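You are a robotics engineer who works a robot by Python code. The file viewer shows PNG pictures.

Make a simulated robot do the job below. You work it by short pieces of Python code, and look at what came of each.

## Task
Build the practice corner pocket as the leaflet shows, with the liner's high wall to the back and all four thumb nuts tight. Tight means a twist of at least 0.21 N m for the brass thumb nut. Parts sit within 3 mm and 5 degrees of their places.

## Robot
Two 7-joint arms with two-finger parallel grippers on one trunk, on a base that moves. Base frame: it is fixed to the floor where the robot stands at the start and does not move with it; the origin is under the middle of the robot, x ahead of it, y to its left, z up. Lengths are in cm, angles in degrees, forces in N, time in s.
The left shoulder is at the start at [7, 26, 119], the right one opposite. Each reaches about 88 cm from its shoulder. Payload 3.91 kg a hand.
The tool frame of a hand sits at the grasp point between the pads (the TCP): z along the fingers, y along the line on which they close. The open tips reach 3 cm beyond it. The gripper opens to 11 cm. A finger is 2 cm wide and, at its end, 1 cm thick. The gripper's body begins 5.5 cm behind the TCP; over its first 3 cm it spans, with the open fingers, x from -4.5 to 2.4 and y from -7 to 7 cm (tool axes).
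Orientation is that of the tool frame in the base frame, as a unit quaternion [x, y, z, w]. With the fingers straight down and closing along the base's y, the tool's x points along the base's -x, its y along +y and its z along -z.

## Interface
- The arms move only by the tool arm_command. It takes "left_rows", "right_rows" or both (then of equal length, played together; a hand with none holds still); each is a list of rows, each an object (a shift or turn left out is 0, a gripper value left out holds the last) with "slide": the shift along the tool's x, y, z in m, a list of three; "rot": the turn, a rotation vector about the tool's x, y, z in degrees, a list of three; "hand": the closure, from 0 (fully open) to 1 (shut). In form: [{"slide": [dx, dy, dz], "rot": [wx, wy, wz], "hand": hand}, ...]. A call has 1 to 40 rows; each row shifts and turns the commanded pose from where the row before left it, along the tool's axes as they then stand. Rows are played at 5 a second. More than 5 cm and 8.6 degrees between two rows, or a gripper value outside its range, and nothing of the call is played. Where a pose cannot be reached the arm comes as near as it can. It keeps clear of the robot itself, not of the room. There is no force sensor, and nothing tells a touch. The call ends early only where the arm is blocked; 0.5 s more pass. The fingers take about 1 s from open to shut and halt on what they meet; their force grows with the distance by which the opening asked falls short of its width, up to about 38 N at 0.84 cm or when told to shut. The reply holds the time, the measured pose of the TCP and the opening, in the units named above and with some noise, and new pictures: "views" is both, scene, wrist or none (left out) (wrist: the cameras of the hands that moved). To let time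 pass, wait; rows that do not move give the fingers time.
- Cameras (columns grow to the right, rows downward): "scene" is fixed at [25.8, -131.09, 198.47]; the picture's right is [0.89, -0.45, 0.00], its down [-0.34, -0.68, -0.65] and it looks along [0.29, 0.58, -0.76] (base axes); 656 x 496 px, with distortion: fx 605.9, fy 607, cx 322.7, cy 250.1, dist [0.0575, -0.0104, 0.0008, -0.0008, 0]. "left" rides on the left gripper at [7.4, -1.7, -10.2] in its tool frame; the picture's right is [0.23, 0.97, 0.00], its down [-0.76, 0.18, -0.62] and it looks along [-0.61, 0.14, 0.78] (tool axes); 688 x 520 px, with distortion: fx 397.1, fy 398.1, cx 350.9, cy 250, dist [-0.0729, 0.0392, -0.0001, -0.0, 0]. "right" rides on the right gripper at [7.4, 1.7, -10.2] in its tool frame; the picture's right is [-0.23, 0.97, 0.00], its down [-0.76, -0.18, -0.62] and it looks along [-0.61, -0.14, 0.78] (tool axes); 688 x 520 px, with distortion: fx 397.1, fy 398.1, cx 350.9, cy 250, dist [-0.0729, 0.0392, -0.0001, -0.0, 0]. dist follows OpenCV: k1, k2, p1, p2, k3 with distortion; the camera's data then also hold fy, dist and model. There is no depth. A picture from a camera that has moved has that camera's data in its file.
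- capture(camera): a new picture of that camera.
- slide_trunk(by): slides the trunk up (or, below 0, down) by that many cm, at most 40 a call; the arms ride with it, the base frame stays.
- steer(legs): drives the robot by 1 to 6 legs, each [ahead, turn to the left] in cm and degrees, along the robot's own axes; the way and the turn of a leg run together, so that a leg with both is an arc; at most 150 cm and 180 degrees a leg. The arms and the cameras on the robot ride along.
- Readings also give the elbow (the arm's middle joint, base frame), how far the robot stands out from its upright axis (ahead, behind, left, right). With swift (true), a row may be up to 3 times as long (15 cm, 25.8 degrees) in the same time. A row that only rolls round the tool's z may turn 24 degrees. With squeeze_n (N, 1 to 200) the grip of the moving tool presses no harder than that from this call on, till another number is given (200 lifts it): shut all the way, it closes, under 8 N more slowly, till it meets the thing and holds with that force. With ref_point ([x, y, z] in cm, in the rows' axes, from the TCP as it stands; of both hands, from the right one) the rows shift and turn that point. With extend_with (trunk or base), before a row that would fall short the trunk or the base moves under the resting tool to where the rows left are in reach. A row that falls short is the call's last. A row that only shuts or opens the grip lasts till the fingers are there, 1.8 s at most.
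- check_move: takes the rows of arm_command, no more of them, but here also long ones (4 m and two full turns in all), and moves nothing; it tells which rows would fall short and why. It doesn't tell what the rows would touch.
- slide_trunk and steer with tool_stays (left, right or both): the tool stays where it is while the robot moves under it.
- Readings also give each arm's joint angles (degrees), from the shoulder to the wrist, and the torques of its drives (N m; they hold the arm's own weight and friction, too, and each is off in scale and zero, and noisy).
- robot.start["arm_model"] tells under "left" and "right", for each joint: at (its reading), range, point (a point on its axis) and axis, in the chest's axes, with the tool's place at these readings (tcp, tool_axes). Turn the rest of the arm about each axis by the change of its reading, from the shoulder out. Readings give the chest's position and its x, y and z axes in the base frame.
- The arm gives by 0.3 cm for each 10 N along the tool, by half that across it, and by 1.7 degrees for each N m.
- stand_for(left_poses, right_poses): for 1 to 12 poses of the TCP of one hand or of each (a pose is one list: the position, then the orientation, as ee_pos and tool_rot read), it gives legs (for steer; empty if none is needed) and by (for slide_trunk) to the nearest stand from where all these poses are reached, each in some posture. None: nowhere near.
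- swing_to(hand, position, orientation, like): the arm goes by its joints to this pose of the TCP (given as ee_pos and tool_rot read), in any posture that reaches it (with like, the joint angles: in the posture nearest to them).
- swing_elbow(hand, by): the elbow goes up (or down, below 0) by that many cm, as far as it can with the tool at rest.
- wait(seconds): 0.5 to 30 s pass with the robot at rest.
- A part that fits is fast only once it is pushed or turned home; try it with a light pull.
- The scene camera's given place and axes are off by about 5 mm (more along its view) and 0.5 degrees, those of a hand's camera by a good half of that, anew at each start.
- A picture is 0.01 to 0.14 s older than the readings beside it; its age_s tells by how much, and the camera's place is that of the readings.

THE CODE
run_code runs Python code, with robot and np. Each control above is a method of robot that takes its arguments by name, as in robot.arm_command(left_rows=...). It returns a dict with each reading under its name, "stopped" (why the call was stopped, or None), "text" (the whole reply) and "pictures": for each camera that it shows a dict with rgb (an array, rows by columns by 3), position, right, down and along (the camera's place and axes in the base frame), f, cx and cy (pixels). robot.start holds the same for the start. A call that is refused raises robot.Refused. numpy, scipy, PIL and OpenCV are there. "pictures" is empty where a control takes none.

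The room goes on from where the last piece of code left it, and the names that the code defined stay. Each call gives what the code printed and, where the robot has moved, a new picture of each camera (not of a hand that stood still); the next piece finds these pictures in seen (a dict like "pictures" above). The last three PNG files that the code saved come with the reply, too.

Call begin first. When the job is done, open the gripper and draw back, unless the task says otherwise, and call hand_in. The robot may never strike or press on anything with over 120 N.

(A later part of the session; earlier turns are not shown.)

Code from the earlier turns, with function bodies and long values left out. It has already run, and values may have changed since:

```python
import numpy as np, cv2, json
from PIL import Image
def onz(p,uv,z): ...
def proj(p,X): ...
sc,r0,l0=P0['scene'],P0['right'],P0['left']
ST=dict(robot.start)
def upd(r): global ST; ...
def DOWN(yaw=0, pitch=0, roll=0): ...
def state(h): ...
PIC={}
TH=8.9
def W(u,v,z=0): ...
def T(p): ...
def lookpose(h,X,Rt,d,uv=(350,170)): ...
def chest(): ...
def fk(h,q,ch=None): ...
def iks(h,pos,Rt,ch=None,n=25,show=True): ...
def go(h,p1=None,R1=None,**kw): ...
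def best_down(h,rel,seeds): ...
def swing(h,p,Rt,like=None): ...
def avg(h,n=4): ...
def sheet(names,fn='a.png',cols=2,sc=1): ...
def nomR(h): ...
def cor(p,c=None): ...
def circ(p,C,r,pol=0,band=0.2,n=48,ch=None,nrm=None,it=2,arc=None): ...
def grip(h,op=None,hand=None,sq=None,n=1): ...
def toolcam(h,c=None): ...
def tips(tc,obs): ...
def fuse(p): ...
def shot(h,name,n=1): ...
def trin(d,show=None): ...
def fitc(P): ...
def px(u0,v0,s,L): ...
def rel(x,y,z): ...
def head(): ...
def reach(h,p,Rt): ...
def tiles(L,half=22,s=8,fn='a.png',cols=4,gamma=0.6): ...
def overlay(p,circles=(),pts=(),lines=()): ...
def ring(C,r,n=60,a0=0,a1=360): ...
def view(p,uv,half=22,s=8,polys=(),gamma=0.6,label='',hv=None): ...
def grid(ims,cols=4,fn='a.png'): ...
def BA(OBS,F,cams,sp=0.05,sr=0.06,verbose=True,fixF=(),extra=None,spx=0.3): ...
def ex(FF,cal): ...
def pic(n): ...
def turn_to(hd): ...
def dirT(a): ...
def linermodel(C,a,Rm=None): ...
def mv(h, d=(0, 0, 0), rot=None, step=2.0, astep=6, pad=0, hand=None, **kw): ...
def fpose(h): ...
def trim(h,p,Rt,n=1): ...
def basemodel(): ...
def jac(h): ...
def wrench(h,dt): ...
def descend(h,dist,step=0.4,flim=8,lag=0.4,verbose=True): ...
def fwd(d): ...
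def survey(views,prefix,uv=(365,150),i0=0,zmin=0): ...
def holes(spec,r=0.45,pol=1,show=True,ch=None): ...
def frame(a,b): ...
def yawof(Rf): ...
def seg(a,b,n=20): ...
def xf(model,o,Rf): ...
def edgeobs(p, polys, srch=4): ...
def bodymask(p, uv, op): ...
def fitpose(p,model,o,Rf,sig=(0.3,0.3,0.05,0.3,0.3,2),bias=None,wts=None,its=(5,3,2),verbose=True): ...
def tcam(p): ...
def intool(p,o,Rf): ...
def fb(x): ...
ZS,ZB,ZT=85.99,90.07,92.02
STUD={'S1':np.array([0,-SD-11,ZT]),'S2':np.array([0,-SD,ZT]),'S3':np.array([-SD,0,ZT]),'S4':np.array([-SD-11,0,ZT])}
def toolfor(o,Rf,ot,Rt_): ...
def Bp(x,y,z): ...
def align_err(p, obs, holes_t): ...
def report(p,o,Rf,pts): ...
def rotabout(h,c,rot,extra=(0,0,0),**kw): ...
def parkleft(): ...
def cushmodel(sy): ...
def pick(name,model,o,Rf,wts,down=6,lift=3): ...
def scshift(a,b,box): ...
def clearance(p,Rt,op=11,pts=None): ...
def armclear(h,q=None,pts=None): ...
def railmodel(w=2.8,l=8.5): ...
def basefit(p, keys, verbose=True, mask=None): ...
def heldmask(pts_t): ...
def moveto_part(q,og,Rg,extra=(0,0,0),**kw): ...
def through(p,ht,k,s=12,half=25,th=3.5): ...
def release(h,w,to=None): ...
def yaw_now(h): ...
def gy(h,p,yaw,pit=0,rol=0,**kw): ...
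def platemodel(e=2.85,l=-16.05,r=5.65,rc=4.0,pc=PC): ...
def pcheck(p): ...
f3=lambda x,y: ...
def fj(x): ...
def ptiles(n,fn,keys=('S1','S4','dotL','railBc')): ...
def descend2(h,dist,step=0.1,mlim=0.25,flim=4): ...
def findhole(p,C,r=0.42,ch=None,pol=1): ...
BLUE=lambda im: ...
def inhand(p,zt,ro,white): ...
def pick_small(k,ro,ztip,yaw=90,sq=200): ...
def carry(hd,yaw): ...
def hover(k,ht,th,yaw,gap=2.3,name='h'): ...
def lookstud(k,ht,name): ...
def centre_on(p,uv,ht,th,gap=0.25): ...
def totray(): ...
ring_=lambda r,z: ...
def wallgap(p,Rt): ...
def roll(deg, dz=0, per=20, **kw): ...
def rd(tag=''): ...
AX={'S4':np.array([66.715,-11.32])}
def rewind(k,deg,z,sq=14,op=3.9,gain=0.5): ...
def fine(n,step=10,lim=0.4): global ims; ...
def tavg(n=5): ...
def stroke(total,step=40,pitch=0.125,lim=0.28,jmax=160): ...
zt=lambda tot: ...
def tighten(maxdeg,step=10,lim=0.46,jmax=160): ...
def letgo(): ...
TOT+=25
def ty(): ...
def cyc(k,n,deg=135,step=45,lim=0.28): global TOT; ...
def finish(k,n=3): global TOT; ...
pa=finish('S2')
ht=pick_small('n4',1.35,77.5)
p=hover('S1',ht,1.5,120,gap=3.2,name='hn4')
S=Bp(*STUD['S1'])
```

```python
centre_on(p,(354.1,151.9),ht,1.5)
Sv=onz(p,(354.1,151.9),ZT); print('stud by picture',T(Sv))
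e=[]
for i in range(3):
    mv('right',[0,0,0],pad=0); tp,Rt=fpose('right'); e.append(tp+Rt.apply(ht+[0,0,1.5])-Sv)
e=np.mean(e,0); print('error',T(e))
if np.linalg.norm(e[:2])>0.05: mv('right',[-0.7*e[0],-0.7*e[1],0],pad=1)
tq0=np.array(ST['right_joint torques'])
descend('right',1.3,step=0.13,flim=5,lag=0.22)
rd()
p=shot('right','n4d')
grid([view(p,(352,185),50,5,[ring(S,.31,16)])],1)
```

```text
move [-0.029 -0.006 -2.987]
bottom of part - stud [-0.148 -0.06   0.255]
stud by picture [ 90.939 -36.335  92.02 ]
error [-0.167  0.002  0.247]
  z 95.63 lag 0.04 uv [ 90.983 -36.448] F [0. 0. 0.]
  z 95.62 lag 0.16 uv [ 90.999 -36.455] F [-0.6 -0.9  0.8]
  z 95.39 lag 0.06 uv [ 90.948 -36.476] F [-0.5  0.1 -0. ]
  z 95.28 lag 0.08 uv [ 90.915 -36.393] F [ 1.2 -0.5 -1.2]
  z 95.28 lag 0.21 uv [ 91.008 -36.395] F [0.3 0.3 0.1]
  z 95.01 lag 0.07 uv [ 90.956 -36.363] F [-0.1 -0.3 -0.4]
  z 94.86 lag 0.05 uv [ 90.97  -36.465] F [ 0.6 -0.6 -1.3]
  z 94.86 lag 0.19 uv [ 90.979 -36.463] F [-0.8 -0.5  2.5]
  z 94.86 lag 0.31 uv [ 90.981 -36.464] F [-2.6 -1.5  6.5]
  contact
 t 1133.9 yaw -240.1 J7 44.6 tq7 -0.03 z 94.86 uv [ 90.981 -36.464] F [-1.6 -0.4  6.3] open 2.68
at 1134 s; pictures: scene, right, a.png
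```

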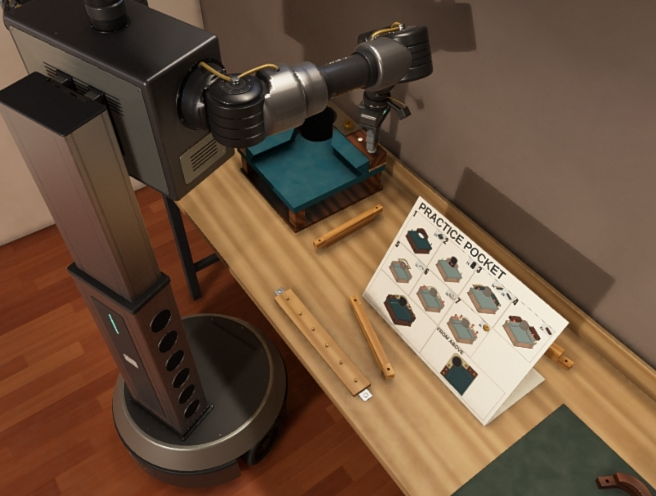

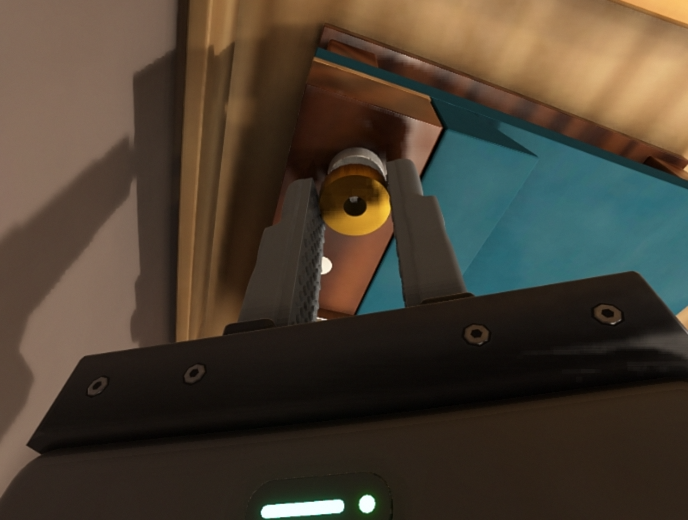

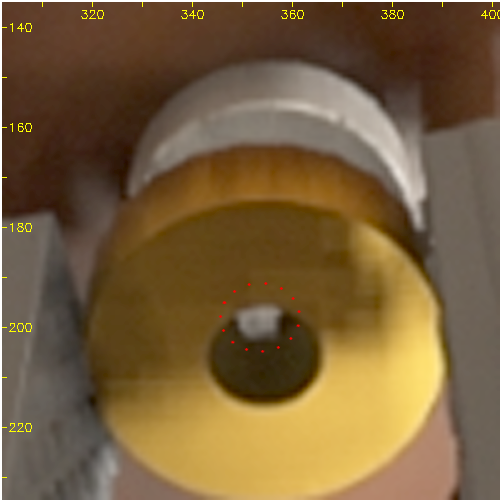

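```python
UV=[]; TOT=0; good=True
for i in range(7):
    roll(130/7); TOT+=130/7; t7=rd(); UV.append(T(fpose('right')[0])[:2])
    F=wrench('right',np.array(ST['right_joint torques'])-tq0)
    if abs(t7)>0.3 or np.linalg.norm(F[:2])>13: print('STOP'); good=False; break
AX['S1']=(np.mean(UV,0)+T(Sv)[:2])/2; print(AX['S1'],TOT)
if good:
    o=cyc('S1',3); grid(o,4)
```

```text
t 1135.0 yaw -258.4 J7 61.1 tq7 0.08 z 94.86 uv [ 90.921 -36.432] F [0.8 2.3 4.4] open 2.68
 t 1135.7 yaw -277.0 J7 78.4 tq7 0.13 z 94.97 uv [ 90.847 -36.424] F [0.6 2.5 3.9] open 2.68
 t 1136.4 yaw 64.5 J7 95.5 tq7 0.10 z 94.94 uv [ 90.854 -36.345] F [0.2 3.7 4.1] open 2.68
 t 1137.0 yaw 46.0 J7 113.3 tq7 0.04 z 94.92 uv [ 90.872 -36.345] F [2.9 4.4 4.1] open 2.68
 t 1137.6 yaw 27.3 J7 130.6 tq7 0.09 z 94.94 uv [ 90.776 -36.285] F [2.3 6.  2.6] open 2.68
 t 1138.4 yaw 8.9 J7 147.8 tq7 0.09 z 94.84 uv [ 90.779 -36.331] F [2.3 5.2 2.5] open 2.68
 t 1139.1 yaw -9.7 J7 165.8 tq7 0.03 z 94.83 uv [ 90.862 -36.331] F [3.3 7.6 2.3] open 2.68
[ 90.892 -36.346] 130.0
  recentre [-0.061  0.029  0.191] [-0.117 -0.156  0.025]
regripped t 1144.9 yaw -235.0 J7 40.7 tq7 0.08 z 94.76 uv [ 90.931 -36.322] F [ 1.9  3.6 -0.4] open 2.68
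 45 t 1146.2 yaw 80.1 J7 81.8 tq7 0.09 z 94.72 uv [ 90.873 -36.271] F [ 5.1  5.3 -2.5] open 2.68
 90 t 1147.5 yaw 34.8 J7 123.5 tq7 0.13 z 94.78 uv [ 90.876 -36.29 ] F [ 6.7  6.2 -4.1] open 2.68
135 t 1148.8 yaw -9.9 J7 165.9 tq7 0.07 z 94.76 uv [ 90.961 -36.244] F [ 3.8  5.1 -4.5] open 2.68
mean uv [ 90.903 -36.268]
  recentre [-0.049 -0.002  0.058] [-0.037 -0.006 -0.002]
regripped t 1154.3 yaw -235.0 J7 39.7 tq7 0.04 z 94.81 uv [ 90.894 -36.375] F [ 3.4  2.9 -0.3] open 2.68
 45 t 1155.5 yaw 80.1 J7 81.5 tq7 0.05 z 94.80 uv [ 90.823 -36.436] F [3.7 1.5 0.3] open 2.68
 90 t 1156.7 yaw 35.1 J7 124.2 tq7 0.06 z 94.82 uv [ 90.831 -36.311] F [ 2.4  3.9 -1.1] open 2.68
135 t 1157.9 yaw -9.9 J7 167.7 tq7 0.06 z 94.79 uv [ 90.928 -36.35 ] F [ 2.3  4.7 -2.7] open 2.68
mean uv [ 90.861 -36.366]
  recentre [ 0.018 -0.019 -0.015] [ 0.082 -0.008  0.005]
regripped t 1163.1 yaw -234.7 J7 41.5 tq7 0.04 z 94.84 uv [ 90.958 -36.421] F [2.7 2.1 0.4] open 2.68
 45 t 1164.4 yaw 80.0 J7 83.4 tq7 0.01 z 94.78 uv [ 90.912 -36.406] F [ 2.2  2.8 -1.1] open 2.68
 90 t 1165.7 yaw 35.0 J7 125.3 tq7 0.10 z 94.65 uv [ 90.803 -36.395] F [ 0.4  3.6 -2.6] open 2.68
135 t 1167.0 yaw -9.8 J7 167.3 tq7 0.14 z 94.75 uv [ 90.777 -36.326] F [ 2.6  7.5 -4.7] open 2.68
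mean uv [ 90.831 -36.376]
TOT 535.0
at 1167 s; pictures: scene, right, a.png
```

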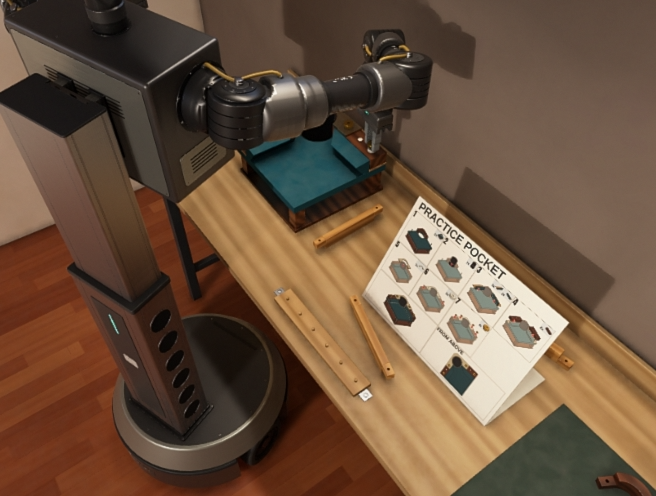

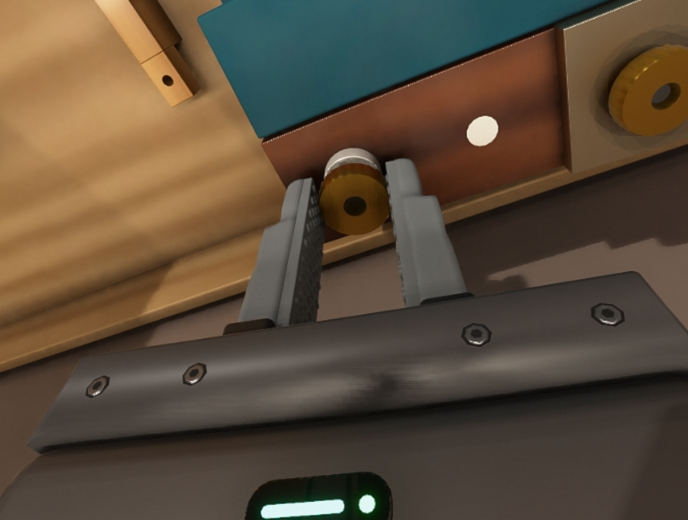

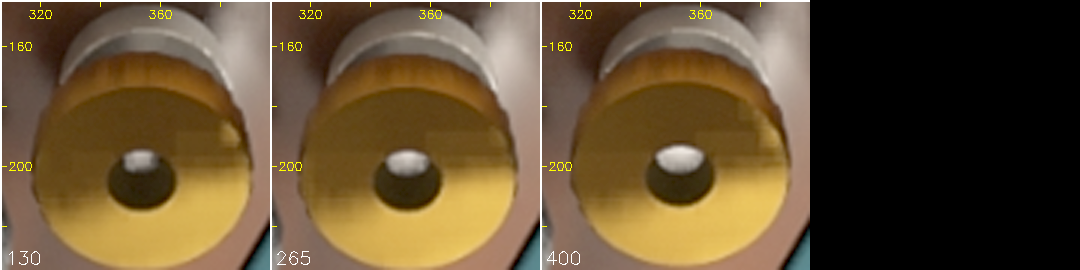

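```python
AX['S1']=np.array([90.88,-36.34])
o=cyc('S1',1,deg=113); o+=cyc('S1',5); grid(o,6)
```

```text
recentre [ 0.014 -0.     0.005] [ 0.027 -0.126 -0.016]
regripped t 1172.1 yaw -257.0 J7 62.0 tq7 0.11 z 94.70 uv [ 90.88  -36.413] F [ 2.9  0.8 -0.6] open 2.49
 45 t 1173.4 yaw 57.9 J7 102.9 tq7 0.09 z 94.65 uv [ 90.857 -36.442] F [ 1.9  2.3 -0.3] open 2.49
 90 t 1174.6 yaw 13.1 J7 144.6 tq7 0.12 z 94.69 uv [ 90.806 -36.356] F [ 3.2  6.5 -2.1] open 2.49
113 t 1175.6 yaw -10.2 J7 166.8 tq7 0.07 z 94.69 uv [ 90.832 -36.235] F [ 2.2  6.4 -2.3] open 2.49
mean uv [ 90.831 -36.345]
TOT 648.0
  recentre [0.04  0.021 0.043] [-0.021 -0.068  0.028]
regripped t 1180.9 yaw -235.1 J7 40.2 tq7 0.09 z 94.70 uv [ 90.882 -36.318] F [0.5 1.5 0.1] open 2.5
 45 t 1182.1 yaw 80.1 J7 81.8 tq7 0.12 z 94.73 uv [ 90.874 -36.323] F [-0.1  1.1 -0.6] open 2.5
 90 t 1183.4 yaw 35.0 J7 124.3 tq7 0.03 z 94.72 uv [ 90.899 -36.273] F [ 0.6  4.  -0.7] open 2.5
135 t 1184.7 yaw -9.9 J7 166.4 tq7 0.14 z 94.62 uv [ 90.887 -36.412] F [ 2.8  6.6 -1.9] open 2.5
mean uv [ 90.887 -36.336]
  recentre [ 0.015  0.006 -0.011] [ 0.006  0.069 -0.006]
regripped t 1189.9 yaw -235.0 J7 41.1 tq7 0.07 z 94.59 uv [ 90.876 -36.36 ] F [ 0.4  1.6 -0.2] open 2.5
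 45 t 1191.1 yaw 80.0 J7 81.9 tq7 0.07 z 94.57 uv [ 90.849 -36.294] F [ 0.9  1.6 -1.3] open 2.5
 90 t 1192.3 yaw 35.0 J7 123.7 tq7 0.08 z 94.58 uv [ 90.84  -36.319] F [ 1.4  5.3 -1.4] open 2.5
135 t 1193.6 yaw -10.0 J7 166.7 tq7 0.09 z 94.58 uv [ 90.844 -36.313] F [ 2.3  6.3 -2.4] open 2.5
mean uv [ 90.844 -36.309]
  recentre [-0.01   0.003 -0.052] [-0.016 -0.024 -0.018]
regripped t 1199.0 yaw -235.1 J7 40.8 tq7 0.08 z 94.58 uv [ 90.928 -36.322] F [ 1.3  1.9 -0.6] open 2.5
 45 t 1200.2 yaw 80.0 J7 81.7 tq7 0.10 z 94.50 uv [ 90.842 -36.34 ] F [2.1 3.4 1.3] open 2.5
 90 t 1201.5 yaw 35.1 J7 123.9 tq7 0.09 z 94.49 uv [ 90.94  -36.369] F [ 1.8  5.4 -1.8] open 2.5
135 t 1202.6 yaw -9.9 J7 166.2 tq7 0.11 z 94.51 uv [ 90.861 -36.333] F [2.6 5.1 0.3] open 2.5
mean uv [ 90.881 -36.347]
  recentre [-0.039 -0.016  0.025] [-0.001  0.011 -0.019]
regripped t 1208.0 yaw -235.1 J7 40.6 tq7 0.04 z 94.46 uv [ 90.947 -36.457] F [ 2.   2.3 -1.2] open 2.5
 45 t 1209.3 yaw 79.9 J7 82.3 tq7 0.13 z 94.44 uv [ 90.93  -36.396] F [ 2.8  2.8 -1. ] open 2.5
 90 t 1210.6 yaw 35.0 J7 124.4 tq7 0.09 z 94.46 uv [ 90.842 -36.356] F [ 0.6  4.4 -1.5] open 2.5
135 t 1211.7 yaw -9.9 J7 167.0 tq7 0.11 z 94.44 uv [ 90.86  -36.281] F [ 3.   6.  -2.2] open 2.5
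mean uv [ 90.877 -36.344]
  recentre [-0.005 -0.009  0.074] [ 0.033 -0.031  0.004]
regripped t 1217.3 yaw -235.0 J7 41.1 tq7 0.06 z 94.37 uv [ 90.92  -36.314] F [ 2.2  1.9 -0.3] open 2.53
 45 t 1218.5 yaw 80.0 J7 82.0 tq7 0.11 z 94.38 uv [ 90.909 -36.347] F [ 2.6  4.  -0.4] open 2.53
 90 t 1219.8 yaw 35.0 J7 125.0 tq7 0.06 z 94.34 uv [ 90.908 -36.321] F [ 2.   4.3 -4. ] open 2.53
135 t 1221.0 yaw -10.3 J7 169.0 tq7 0.04 z 94.36 uv [ 90.917 -36.313] F [ 3.3  6.4 -2.1] open 2.53
mean uv [ 90.911 -36.327]
TOT 1323.0
at 1221 s; pictures: scene, right, a.png
```

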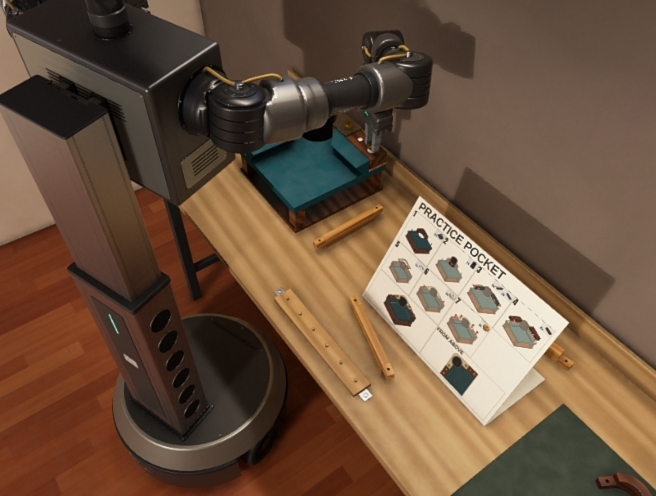

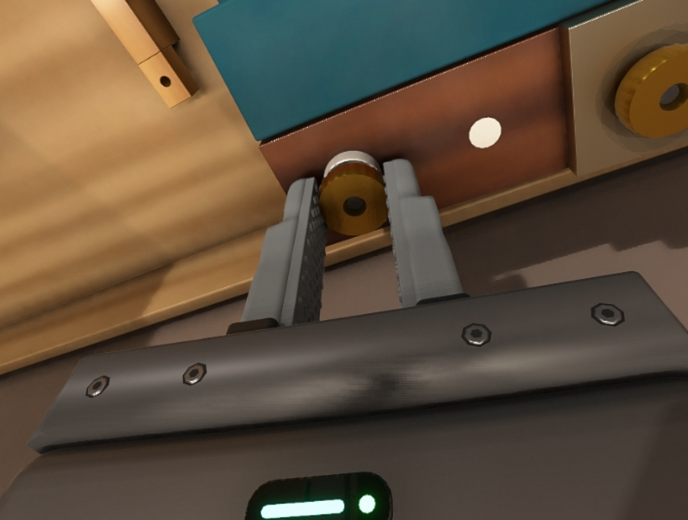

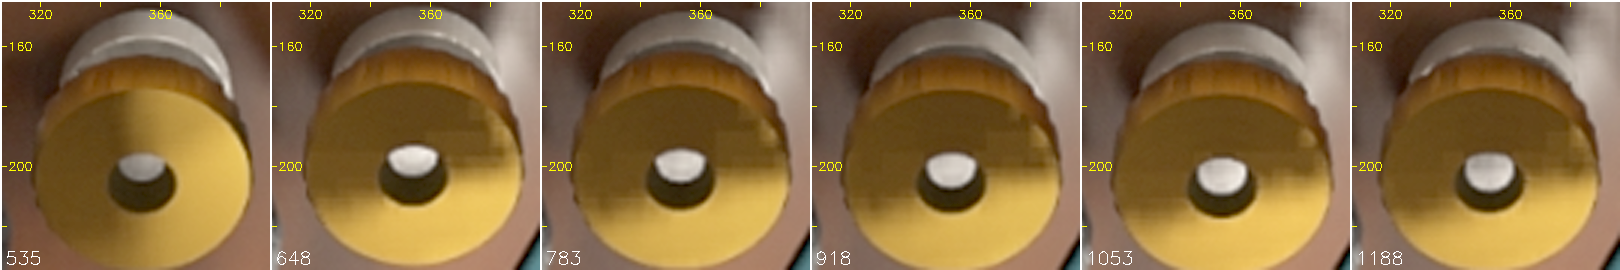

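```python
pa=finish('S1')
p=shot('right','n4h')
grid([view(q,(352,185),50,4,[]) for q in (pa,p)],2)
```

```text
recentre [-0.004  0.062 -0.035] [ 0.021 -0.049  0.038]
regripped t 1227.1 yaw -234.6 J7 42.6 tq7 0.06 z 94.31 uv [ 90.969 -36.437] F [ 2.8  0.8 -0.1] open 2.51
9 yaw -243.9 J7 51.0 tq 0.11 open 2.51 z 94.35
18 yaw -252.8 J7 59.0 tq 0.14 open 2.51 z 94.35
27 yaw -261.7 J7 67.1 tq 0.11 open 2.51 z 94.35
36 yaw -270.5 J7 75.1 tq 0.14 open 2.51 z 94.33
45 yaw 80.5 J7 83.8 tq 0.10 open 2.51 z 94.33
54 yaw 71.1 J7 92.3 tq 0.14 open 2.51 z 94.33
63 yaw 62.4 J7 100.3 tq 0.15 open 2.51 z 94.32
72 yaw 53.4 J7 108.6 tq 0.20 open 2.51 z 94.32
81 yaw 44.3 J7 116.9 tq 0.23 open 2.51 z 94.32
90 yaw 35.4 J7 126.5 tq 0.20 open 2.51 z 94.32
99 yaw 26.6 J7 134.6 tq 0.24 open 2.51 z 94.32
108 yaw 17.3 J7 143.2 tq 0.30 open 2.51 z 94.35
117 yaw 8.6 J7 151.3 tq 0.30 open 2.51 z 94.35
126 yaw -0.5 J7 159.8 tq 0.36 open 2.51 z 94.35
135 yaw -9.4 J7 168.3 tq 0.37 open 2.51 z 94.35
TOT 1458.0 False
  recentre [ 0.108  0.027 -0.051] [ 0.003  0.071 -0.011]
regripped t 1241.6 yaw -234.9 J7 41.6 tq7 0.00 z 94.33 uv [ 90.89  -36.356] F [ 3.2  3.3 -0.3] open 2.5
9 yaw -243.4 J7 49.2 tq 0.41 open 2.50 z 94.29
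18 yaw -252.8 J7 57.6 tq 0.22 open 2.50 z 94.29
27 yaw -261.1 J7 65.1 tq 0.46 open 2.50 z 94.29
36 yaw -270.1 J7 73.1 tq 0.46 open 2.50 z 94.29
45 yaw 80.5 J7 82.7 tq 0.41 open 2.50 z 94.28
54 yaw 72.3 J7 90.5 tq 0.53 open 2.50 z 94.28
tight
TOT 1512.0 True
at 1246 s; pictures: scene, right, a.png
```

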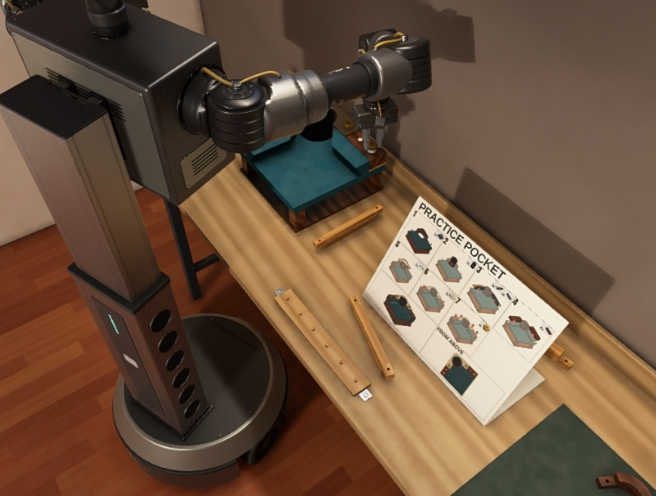

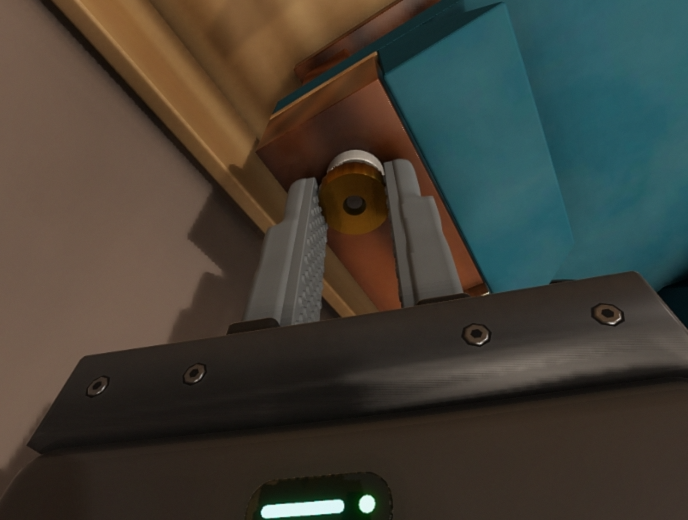

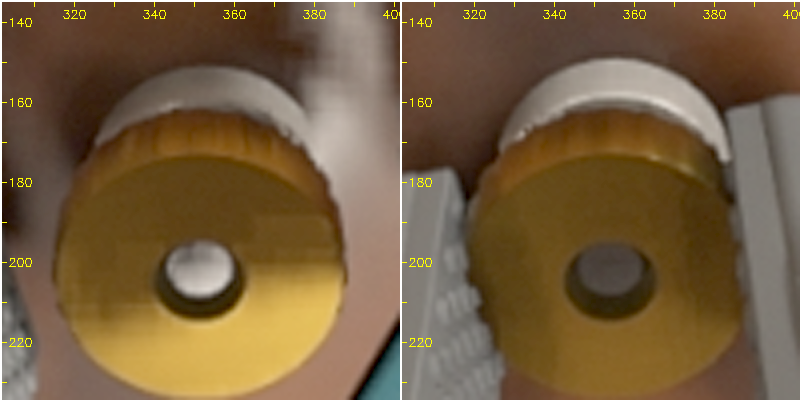

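```python
letgo(); mv('right',[0,0,5],step=1.5)
def recheck(k,yaw):
    tp=W(AX[k][0],AX[k][1],94.35); Rt=DOWN(TH+yaw)
    gy('right',tp+[0,0,5],yaw); trim('right',tp+[0,0,3.2],Rt)
    p=shot('right','rc'+k); top=W(AX[k][0],AX[k][1],92.3)
    im=view(p,proj(p,top)[0],45,5,[ring(top,1.35,40),ring(top,0.41,20)],label=k); return p,im
p,im=recheck('S2',116.9); grid([im],1); state('right')
```

```text
trim [ 0.053  0.007 -1.878] [ 0.05  -0.069 -0.013]
right t 1252.4 pos [ 93.92 -10.92  97.5 ] yaw 125.84 z-axis [-0.001 -0.002 -1.   ] open 3.97 J [91.3, 7.9, -119.8, 64.4, -63.4, 13.6, 52.2] elb [85.73, -31.41, 133.6]
at 1252 s; pictures: scene, right, a.png
```

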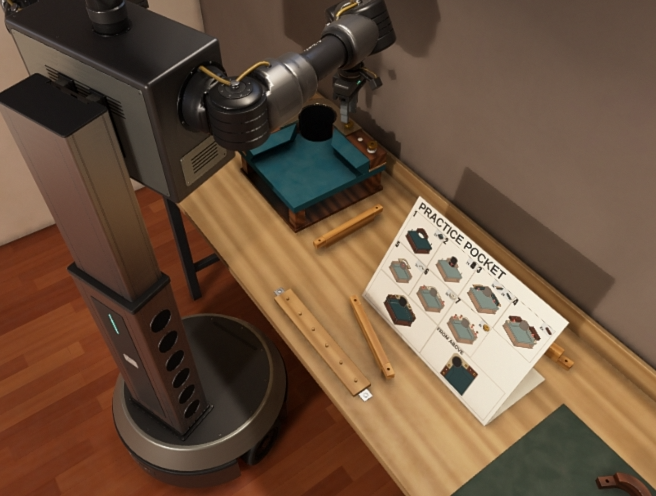

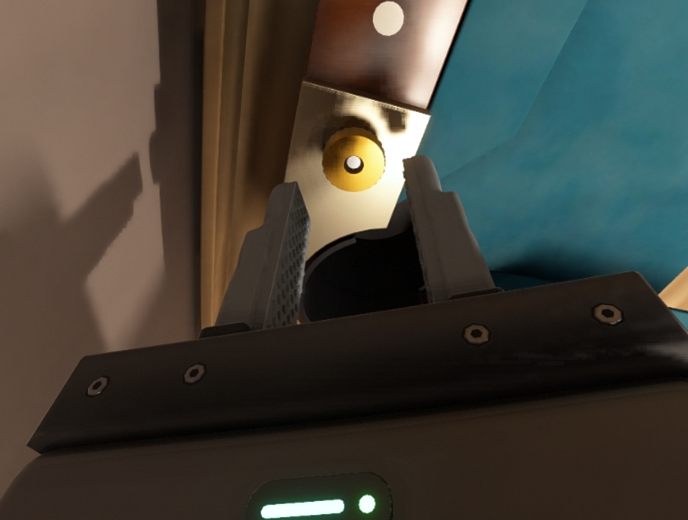

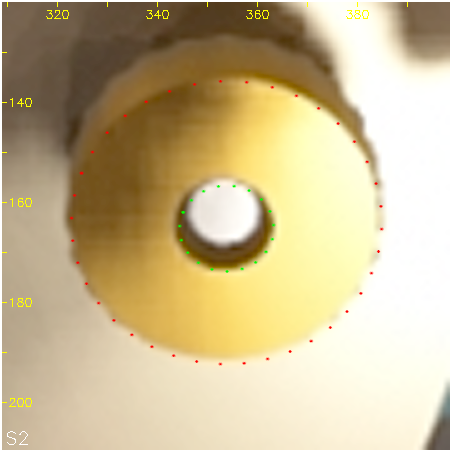

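```python
def twist(p,k,uv=None):
    top=W(AX[k][0],AX[k][1],92.3) if uv is None else onz(p,uv,92.3)
    d=top+[0,0,2.08]-p['tp']; mv('right',[d[0],d[1],-0.3]); mv('right',[0,0,d[2]+0.3],step=1,pad=1)
    grip('right',hand=1,sq=200); upd(robot.wait(seconds=0.5)); print('grip open',ST['right_opening'],'z',ST['right_ee_pos'][2])
    for i in range(3):
        upd(robot.arm_command(right_rows=[{'rot':[0,0,5]}])); a=ST['right_joint torques'][6]; print(k,'yaw %.1f tq %.2f open %.2f'%(ty(),a,ST['right_opening']))
        if a>0.43: break
    letgo(); mv('right',[0,0,5],step=1.5)
twist(p,'S2',(353.2,164.3))
mv('right',W(-8,6,1))
p,im=recheck('S3',144.0); grid([im],1); state('right')
```

```text
grip open 2.47 z 94.39
S2 yaw 112.8 tq 0.51 open 2.47
trim [ 0.149  0.255 -1.906] [0.127 0.177 0.085]
right t 1263.4 pos [78.54  0.71 97.46] yaw 152.59 z-axis [ 0.004 -0.001 -1.   ] open 3.86 J [91.6, -11.4, -120.4, 67.2, -62.0, 12.6, 47.3] elb [78.87, -20.93, 133.76]
at 1263 s; pictures: scene, right, a.png
```

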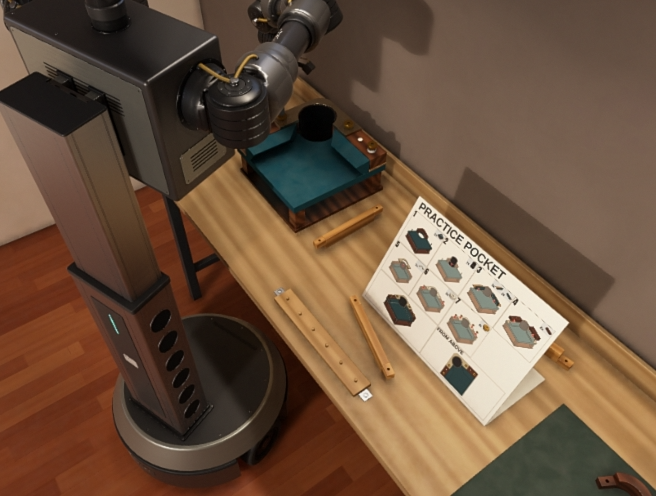

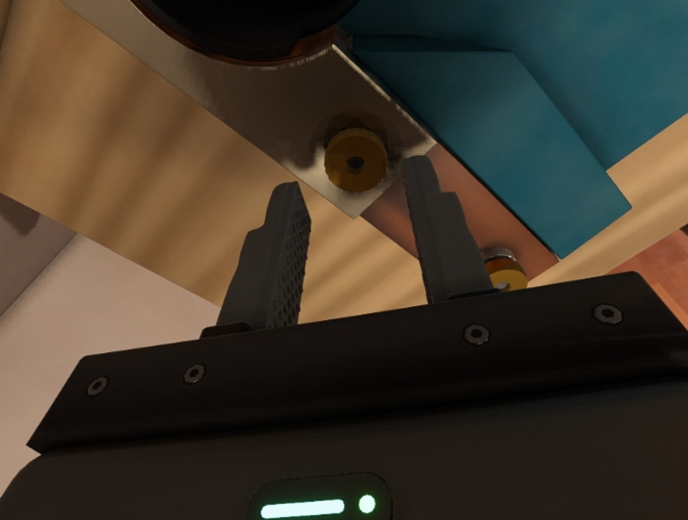

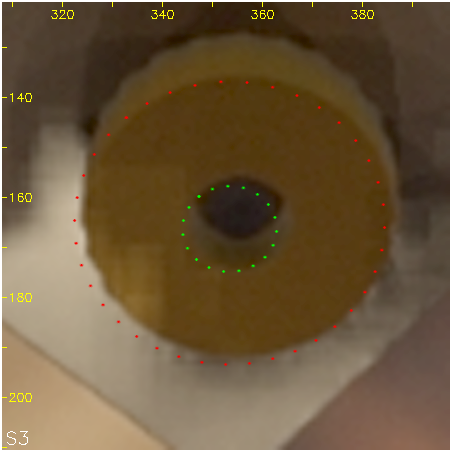

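```python
twist(p,'S3',(355.3,164.4))
mv('right',W(-6,-6,2)); turn_to(30)
p,im=recheck('S4',163.9); grid([im],1); state('right')
```

```text
grip open 2.51 z 94.47
S3 yaw 139.8 tq 0.53 open 2.51
base [ 28.191 -32.827] 30.1
trim [-0.053  0.051 -1.903] [-0.179  0.22  -0.07 ]
right t 1275.4 pos [67.55 -0.66 97.68] yaw 172.89 z-axis [-0.002 -0.004 -1.   ] open 3.91 J [91.0, -1.6, -114.2, 97.4, -65.9, -1.8, 54.4] elb [81.5, -17.09, 133.9]
at 1275 s; pictures: scene, right, left, a.png
```

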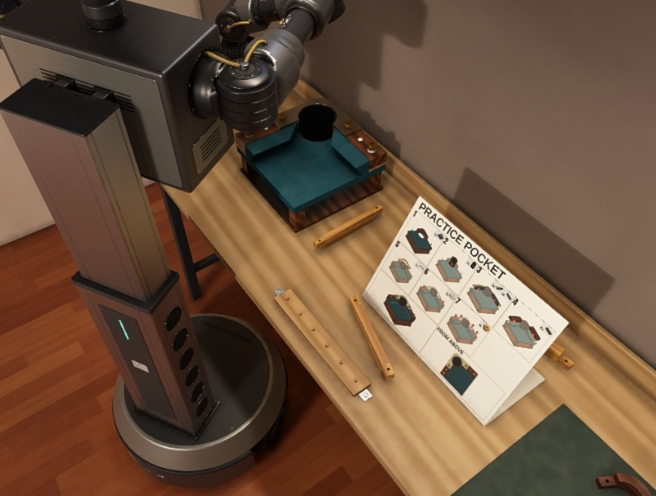

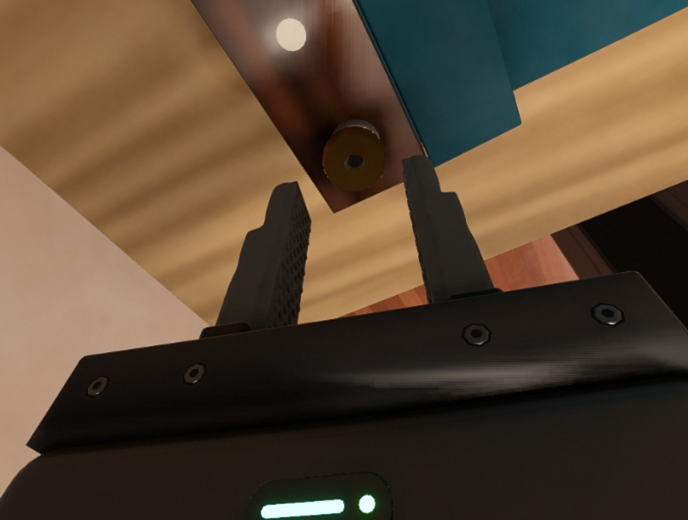

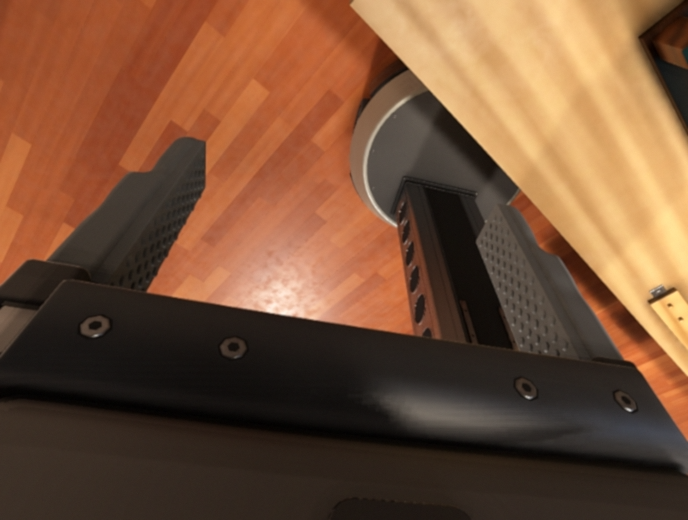

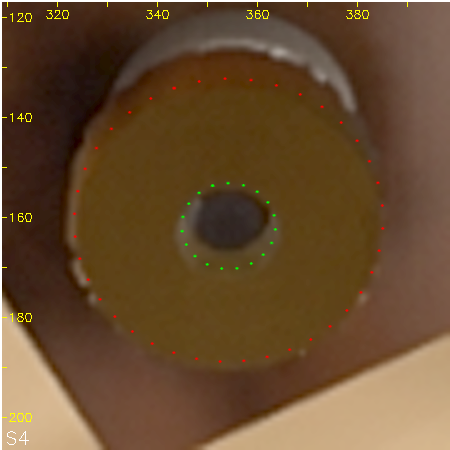

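```python
twist(p,'S4',(354.2,163.0))
mv('right',W(-4,-6,6))
print(list(PIC.keys()))
```

```text
grip open 2.49 z 94.39
S4 yaw 159.6 tq 0.49 open 2.49
['leaf0', 'L12', 'L3', 'L4', 'L7', 'L6', 'L5', 'cR0', 'cR1', 'cR2', 'cR3', 'cR4', 'cR5', 'cR6', 'cR7', 'cR8', 'fR0', 'fR1', 'fR2', 'fR3', 'fR4', 'li0', 'li1', 'li2', 'b0', 'b1', 'b2', 'b3', 'b4', 'b5', 'b6', 'b7', 'b8', 'b9', 'b10', 'b11', 'li3', 'li4', 'li5', 'li6', 'li7', 'li8', 'li9', 'li10', 'lc0', 'lc1', 'lc2', 'cu0', 'cu1', 'cu2', 'cu3', 'cu4', 'cu5', 'A0', 'A1', 'A2', 'A3', 'A4', 'A5', 'A6', 'A7', 'A8', 'lA0', 'A9', 'A10', 'A11', 'lA1', 'A12', 'lA2', 'B0', 'B1', 'B3', 'B4', 'B5', 'B6', 'B7', 'st0', 'st1', 'ra0', 'ra1', 'ra2', 'ra3', 'R0', 'R1', 'R3', 'R4', 'R5', 'R6', 'R7', 'R8', 'R9', 'R10', 'R11', 'Q0', 'Q1', 'Q3', 'Q4', 'Q5', 'Q6', 'Q7', 'Q9', 'Q10', 'Q11', 'pl0', 'pl1', 'pl2', 'pl3', 'pl4', 'pl5', 'P0', 'P1', 'P1b', 'P2', 'P3', 'P4', 'P5', 'P6', 'lp0', 'lp1', 'lp2', 'P7', 'P8', 'lp3', 'P9', 'P10', 'lp4', 'P11', 'lp5', 'tr0', 'tr1', 'tr2', 'tr3', 'tr4', 'tr5', 's1a', 's1b', 's1c', 's1d', 'hs1', 'hs1b', 'hs1c', 's2a', 's2b', 's2c', 's2d', 'hs2', 'hs2b', 'hs2c', 'n1a', 'n1b', 'n1c', 'n1d', 'hn1', 'n1e', 'open', 'n1f', 'n1g', 'n1h', 'n1i', 'f', 'n1done', 'n2a', 'n2b', 'n2c', 'n2d', 'hn2a', 'hn2', 'n2e', 'n2f', 'n2g', 'n2h', 'n3a', 'n3b', 'n3c', 'n3d', 'hn3', 'n3e', 'n3f', 'n3h', 'n4a', 'n4b', 'n4c', 'n4d', 'hn4', 'n4h', 'rcS2', 'rcS3', 'rcS4']
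at 1283 s; pictures: scene, right
```

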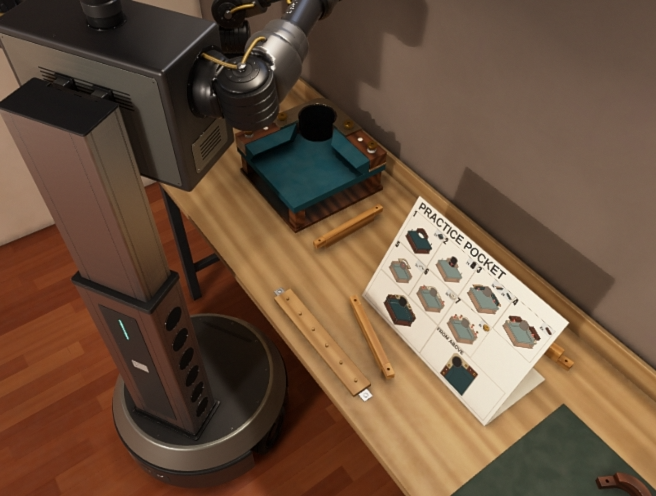

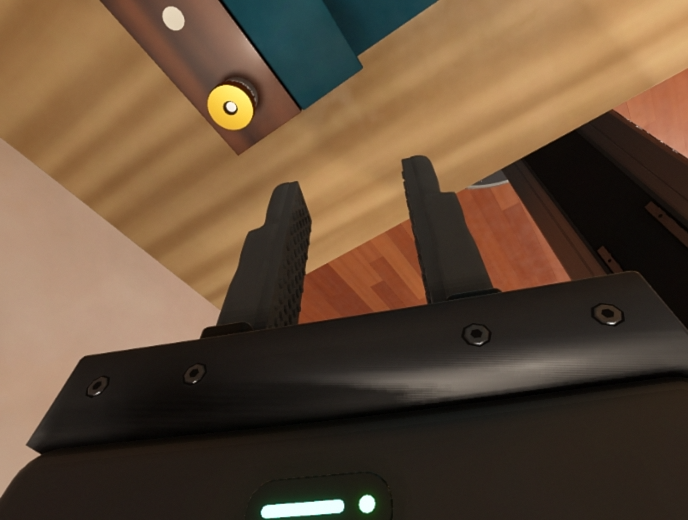

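```python
Rt=DOWN(TH+45); tp=lookpose('right',W(80,-23,90),Rt,42,(350,150)); print(T(tp),reach('right',tp,Rt))
gy('right',tp,45,hand=0)
p=shot('right','final')
from PIL import Image
Image.fromarray(p['rgb'][:330,100:600]).resize((1250,825),Image.LANCZOS).save('a.png')
Image.fromarray(PIC['L7']['rgb']).resize((1032,780),Image.LANCZOS).save('b.png')
Image.fromarray(PIC['leaf0']['rgb']).resize((1032,780),Image.LANCZOS).save('c.png')
```

```text
[ 71.624 -28.154 118.014] (array([ 123.,   27., -112.,  133.,  -65.,   17.,  172.]), np.float64(3.69), 0)
SHORT by 1.12 cm 7.0 deg
right hand out of reach, approached as far as the arm can: row 16 (row 16: joint 5, 7 at its end (1 is at the shoulder); short by 1.1 cm and 7.0 degrees)
right joints allow a turn about the tool's z of: [0.0, -340.0]
Traceback (most recent call last):
  File "code141", line 2, in <module>
    gy('right',tp,45,hand=0)
    ~~^^^^^^^^^^^^^^^^^^^^^^
  File "code71", line 12, in gy
    if r.get('short'): raise RuntimeError('fell short')
                       ^^^^^^^^^^^^^^^^^^^^^^^^^^^^^^^^
RuntimeError: fell short
at 1286 s; pictures: scene, right
```

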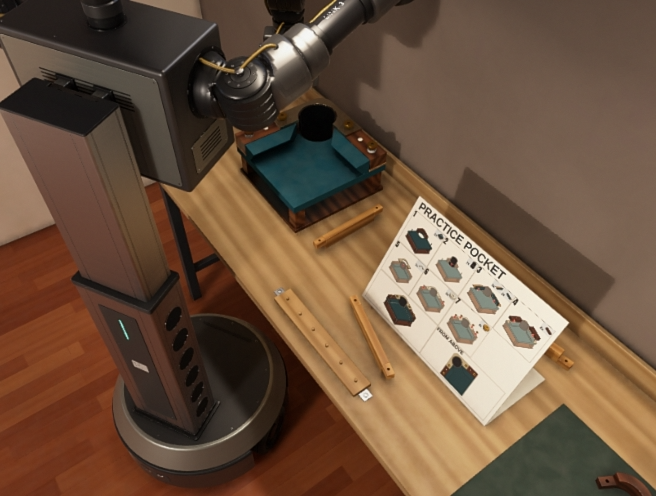

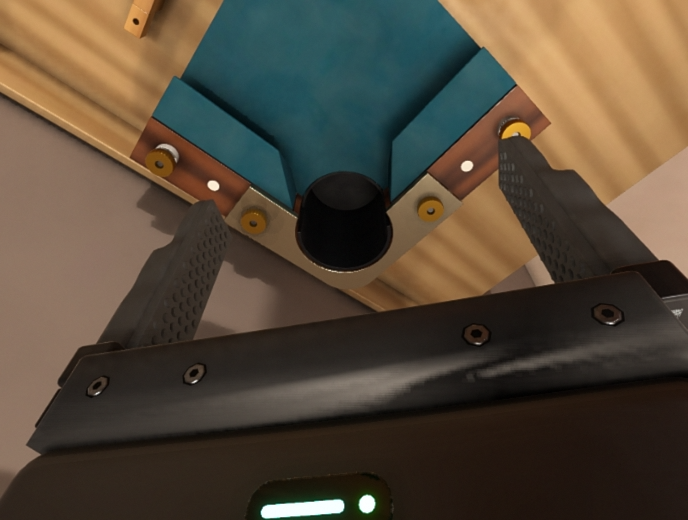

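```python
from PIL import Image
p=shot('right','final')
Image.fromarray(np.ascontiguousarray(p['rgb'][:330,100:600][::-1,::-1])).resize((1250,825),Image.LANCZOS).save('a.png')
Image.fromarray(PIC['L7']['rgb']).resize((1032,780),Image.LANCZOS).save('b.png')
Image.fromarray(PIC['leaf0']['rgb']).resize((1032,780),Image.LANCZOS).save('c.png')
```

```text
at 1287 s; pictures: scene, a.png, b.png, c.png
```

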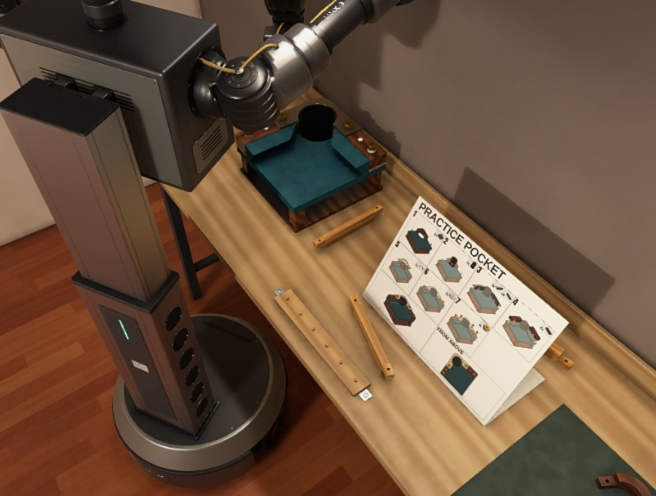

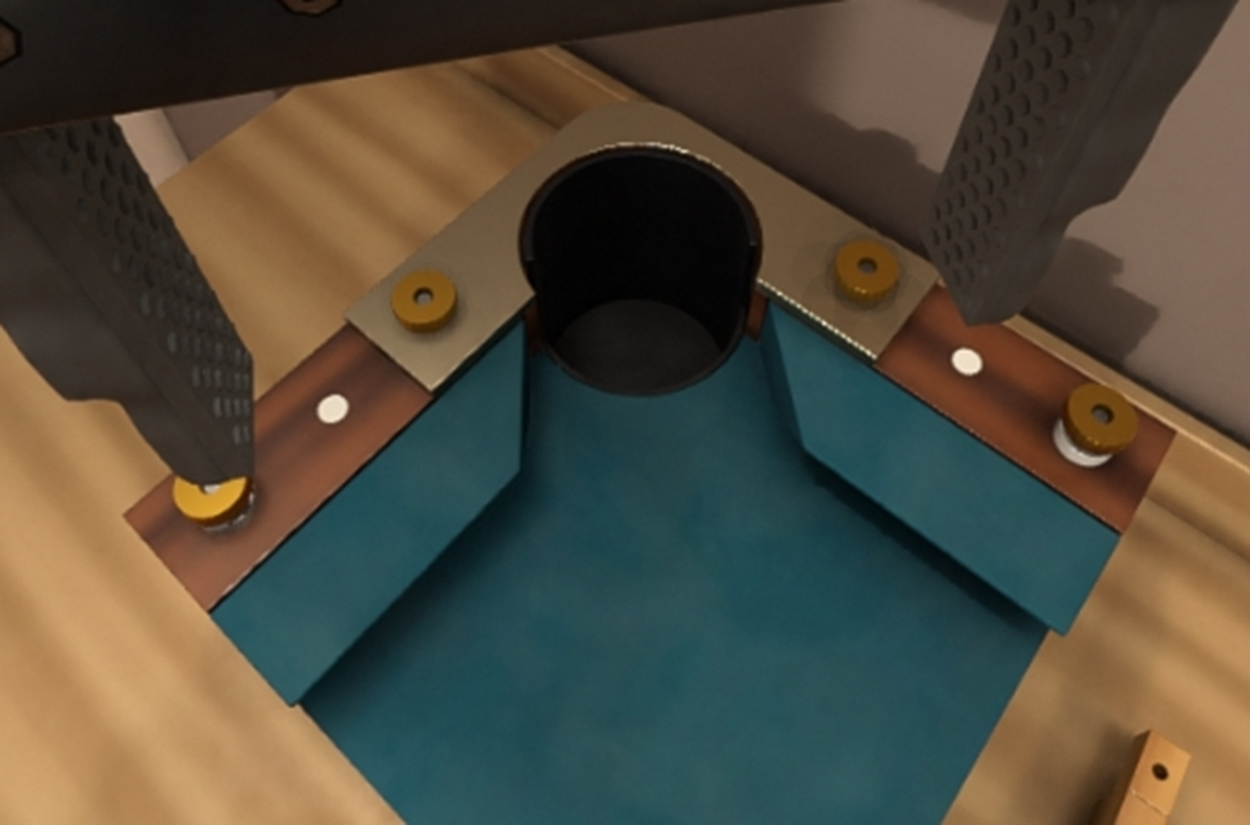

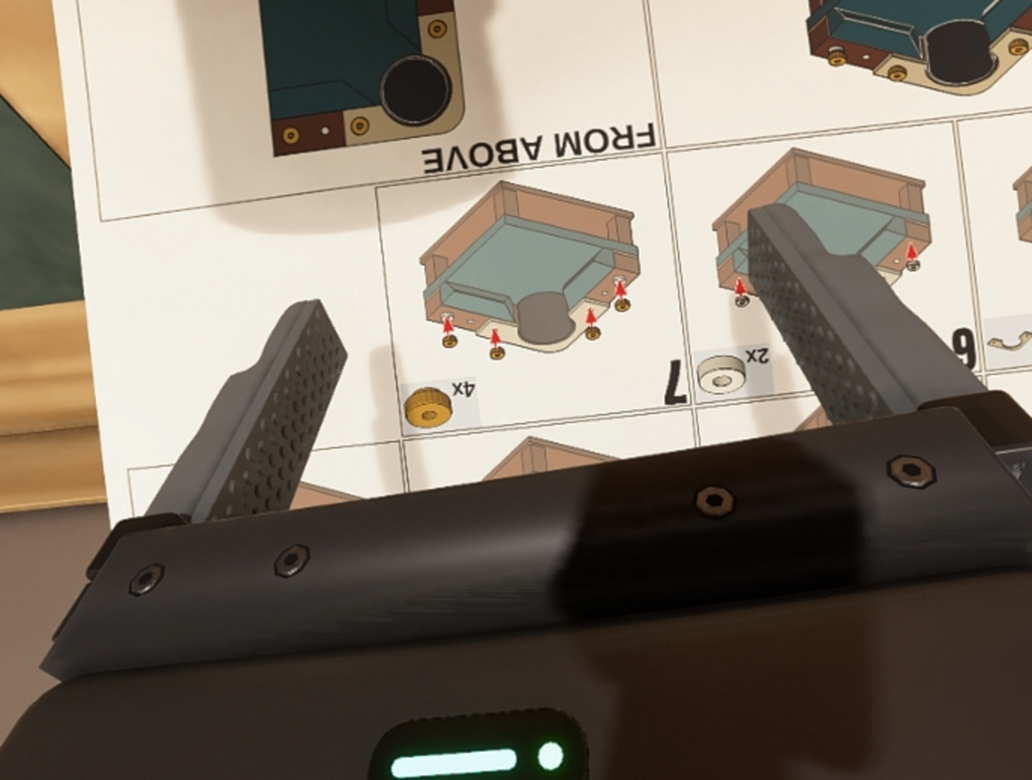

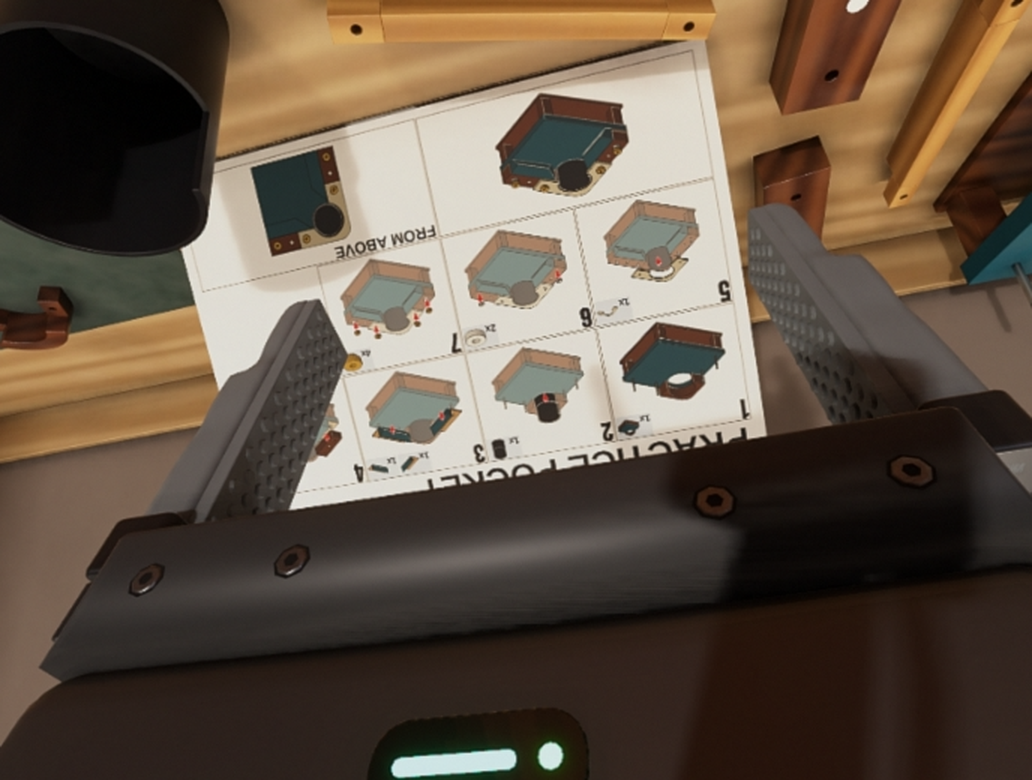

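```python
roll(-60)
mv('right',W(-12,-10,-2))
upd(robot.wait(seconds=2))
state('right'); state('left')
q=robot.capture(camera='scene')['pictures']['scene']['rgb']
a=np.hstack([sc['rgb'] if isinstance(sc,dict) else sc,q]); Image.fromarray(a).save('a.png')
```

```text
SHORT [6.068 7.336 1.27 ] ['right hand out of reach, approached as far as the arm can: row 4 (row 4: joint 3, 4 at its end (1 is at the shoulder); short by 1.7 cm and 0.0 degrees)', "right joints allow a turn about the tool's z of: [50.0, -290.0]"]
right t 1292.6 pos [ 70.45 -20.41 116.59] yaw 121.34 z-axis [-0.007 -0.008 -1.   ] open 10.96 J [143.6, 8.1, -146.1, 143.8, -25.3, 7.6, 119.1] elb [75.95, -31.46, 163.81]
left t 1292.6 pos [ 38.1   22.64 117.1 ] yaw -141.36 z-axis [-0.002  0.006 -1.   ] open 11.01 J [129.9, 58.1, -121.5, 140.9, -76.9, 15.0, -11.4] elb [16.84, 32.22, 148.11]
at 1293 s; pictures: scene, right, a.png
```

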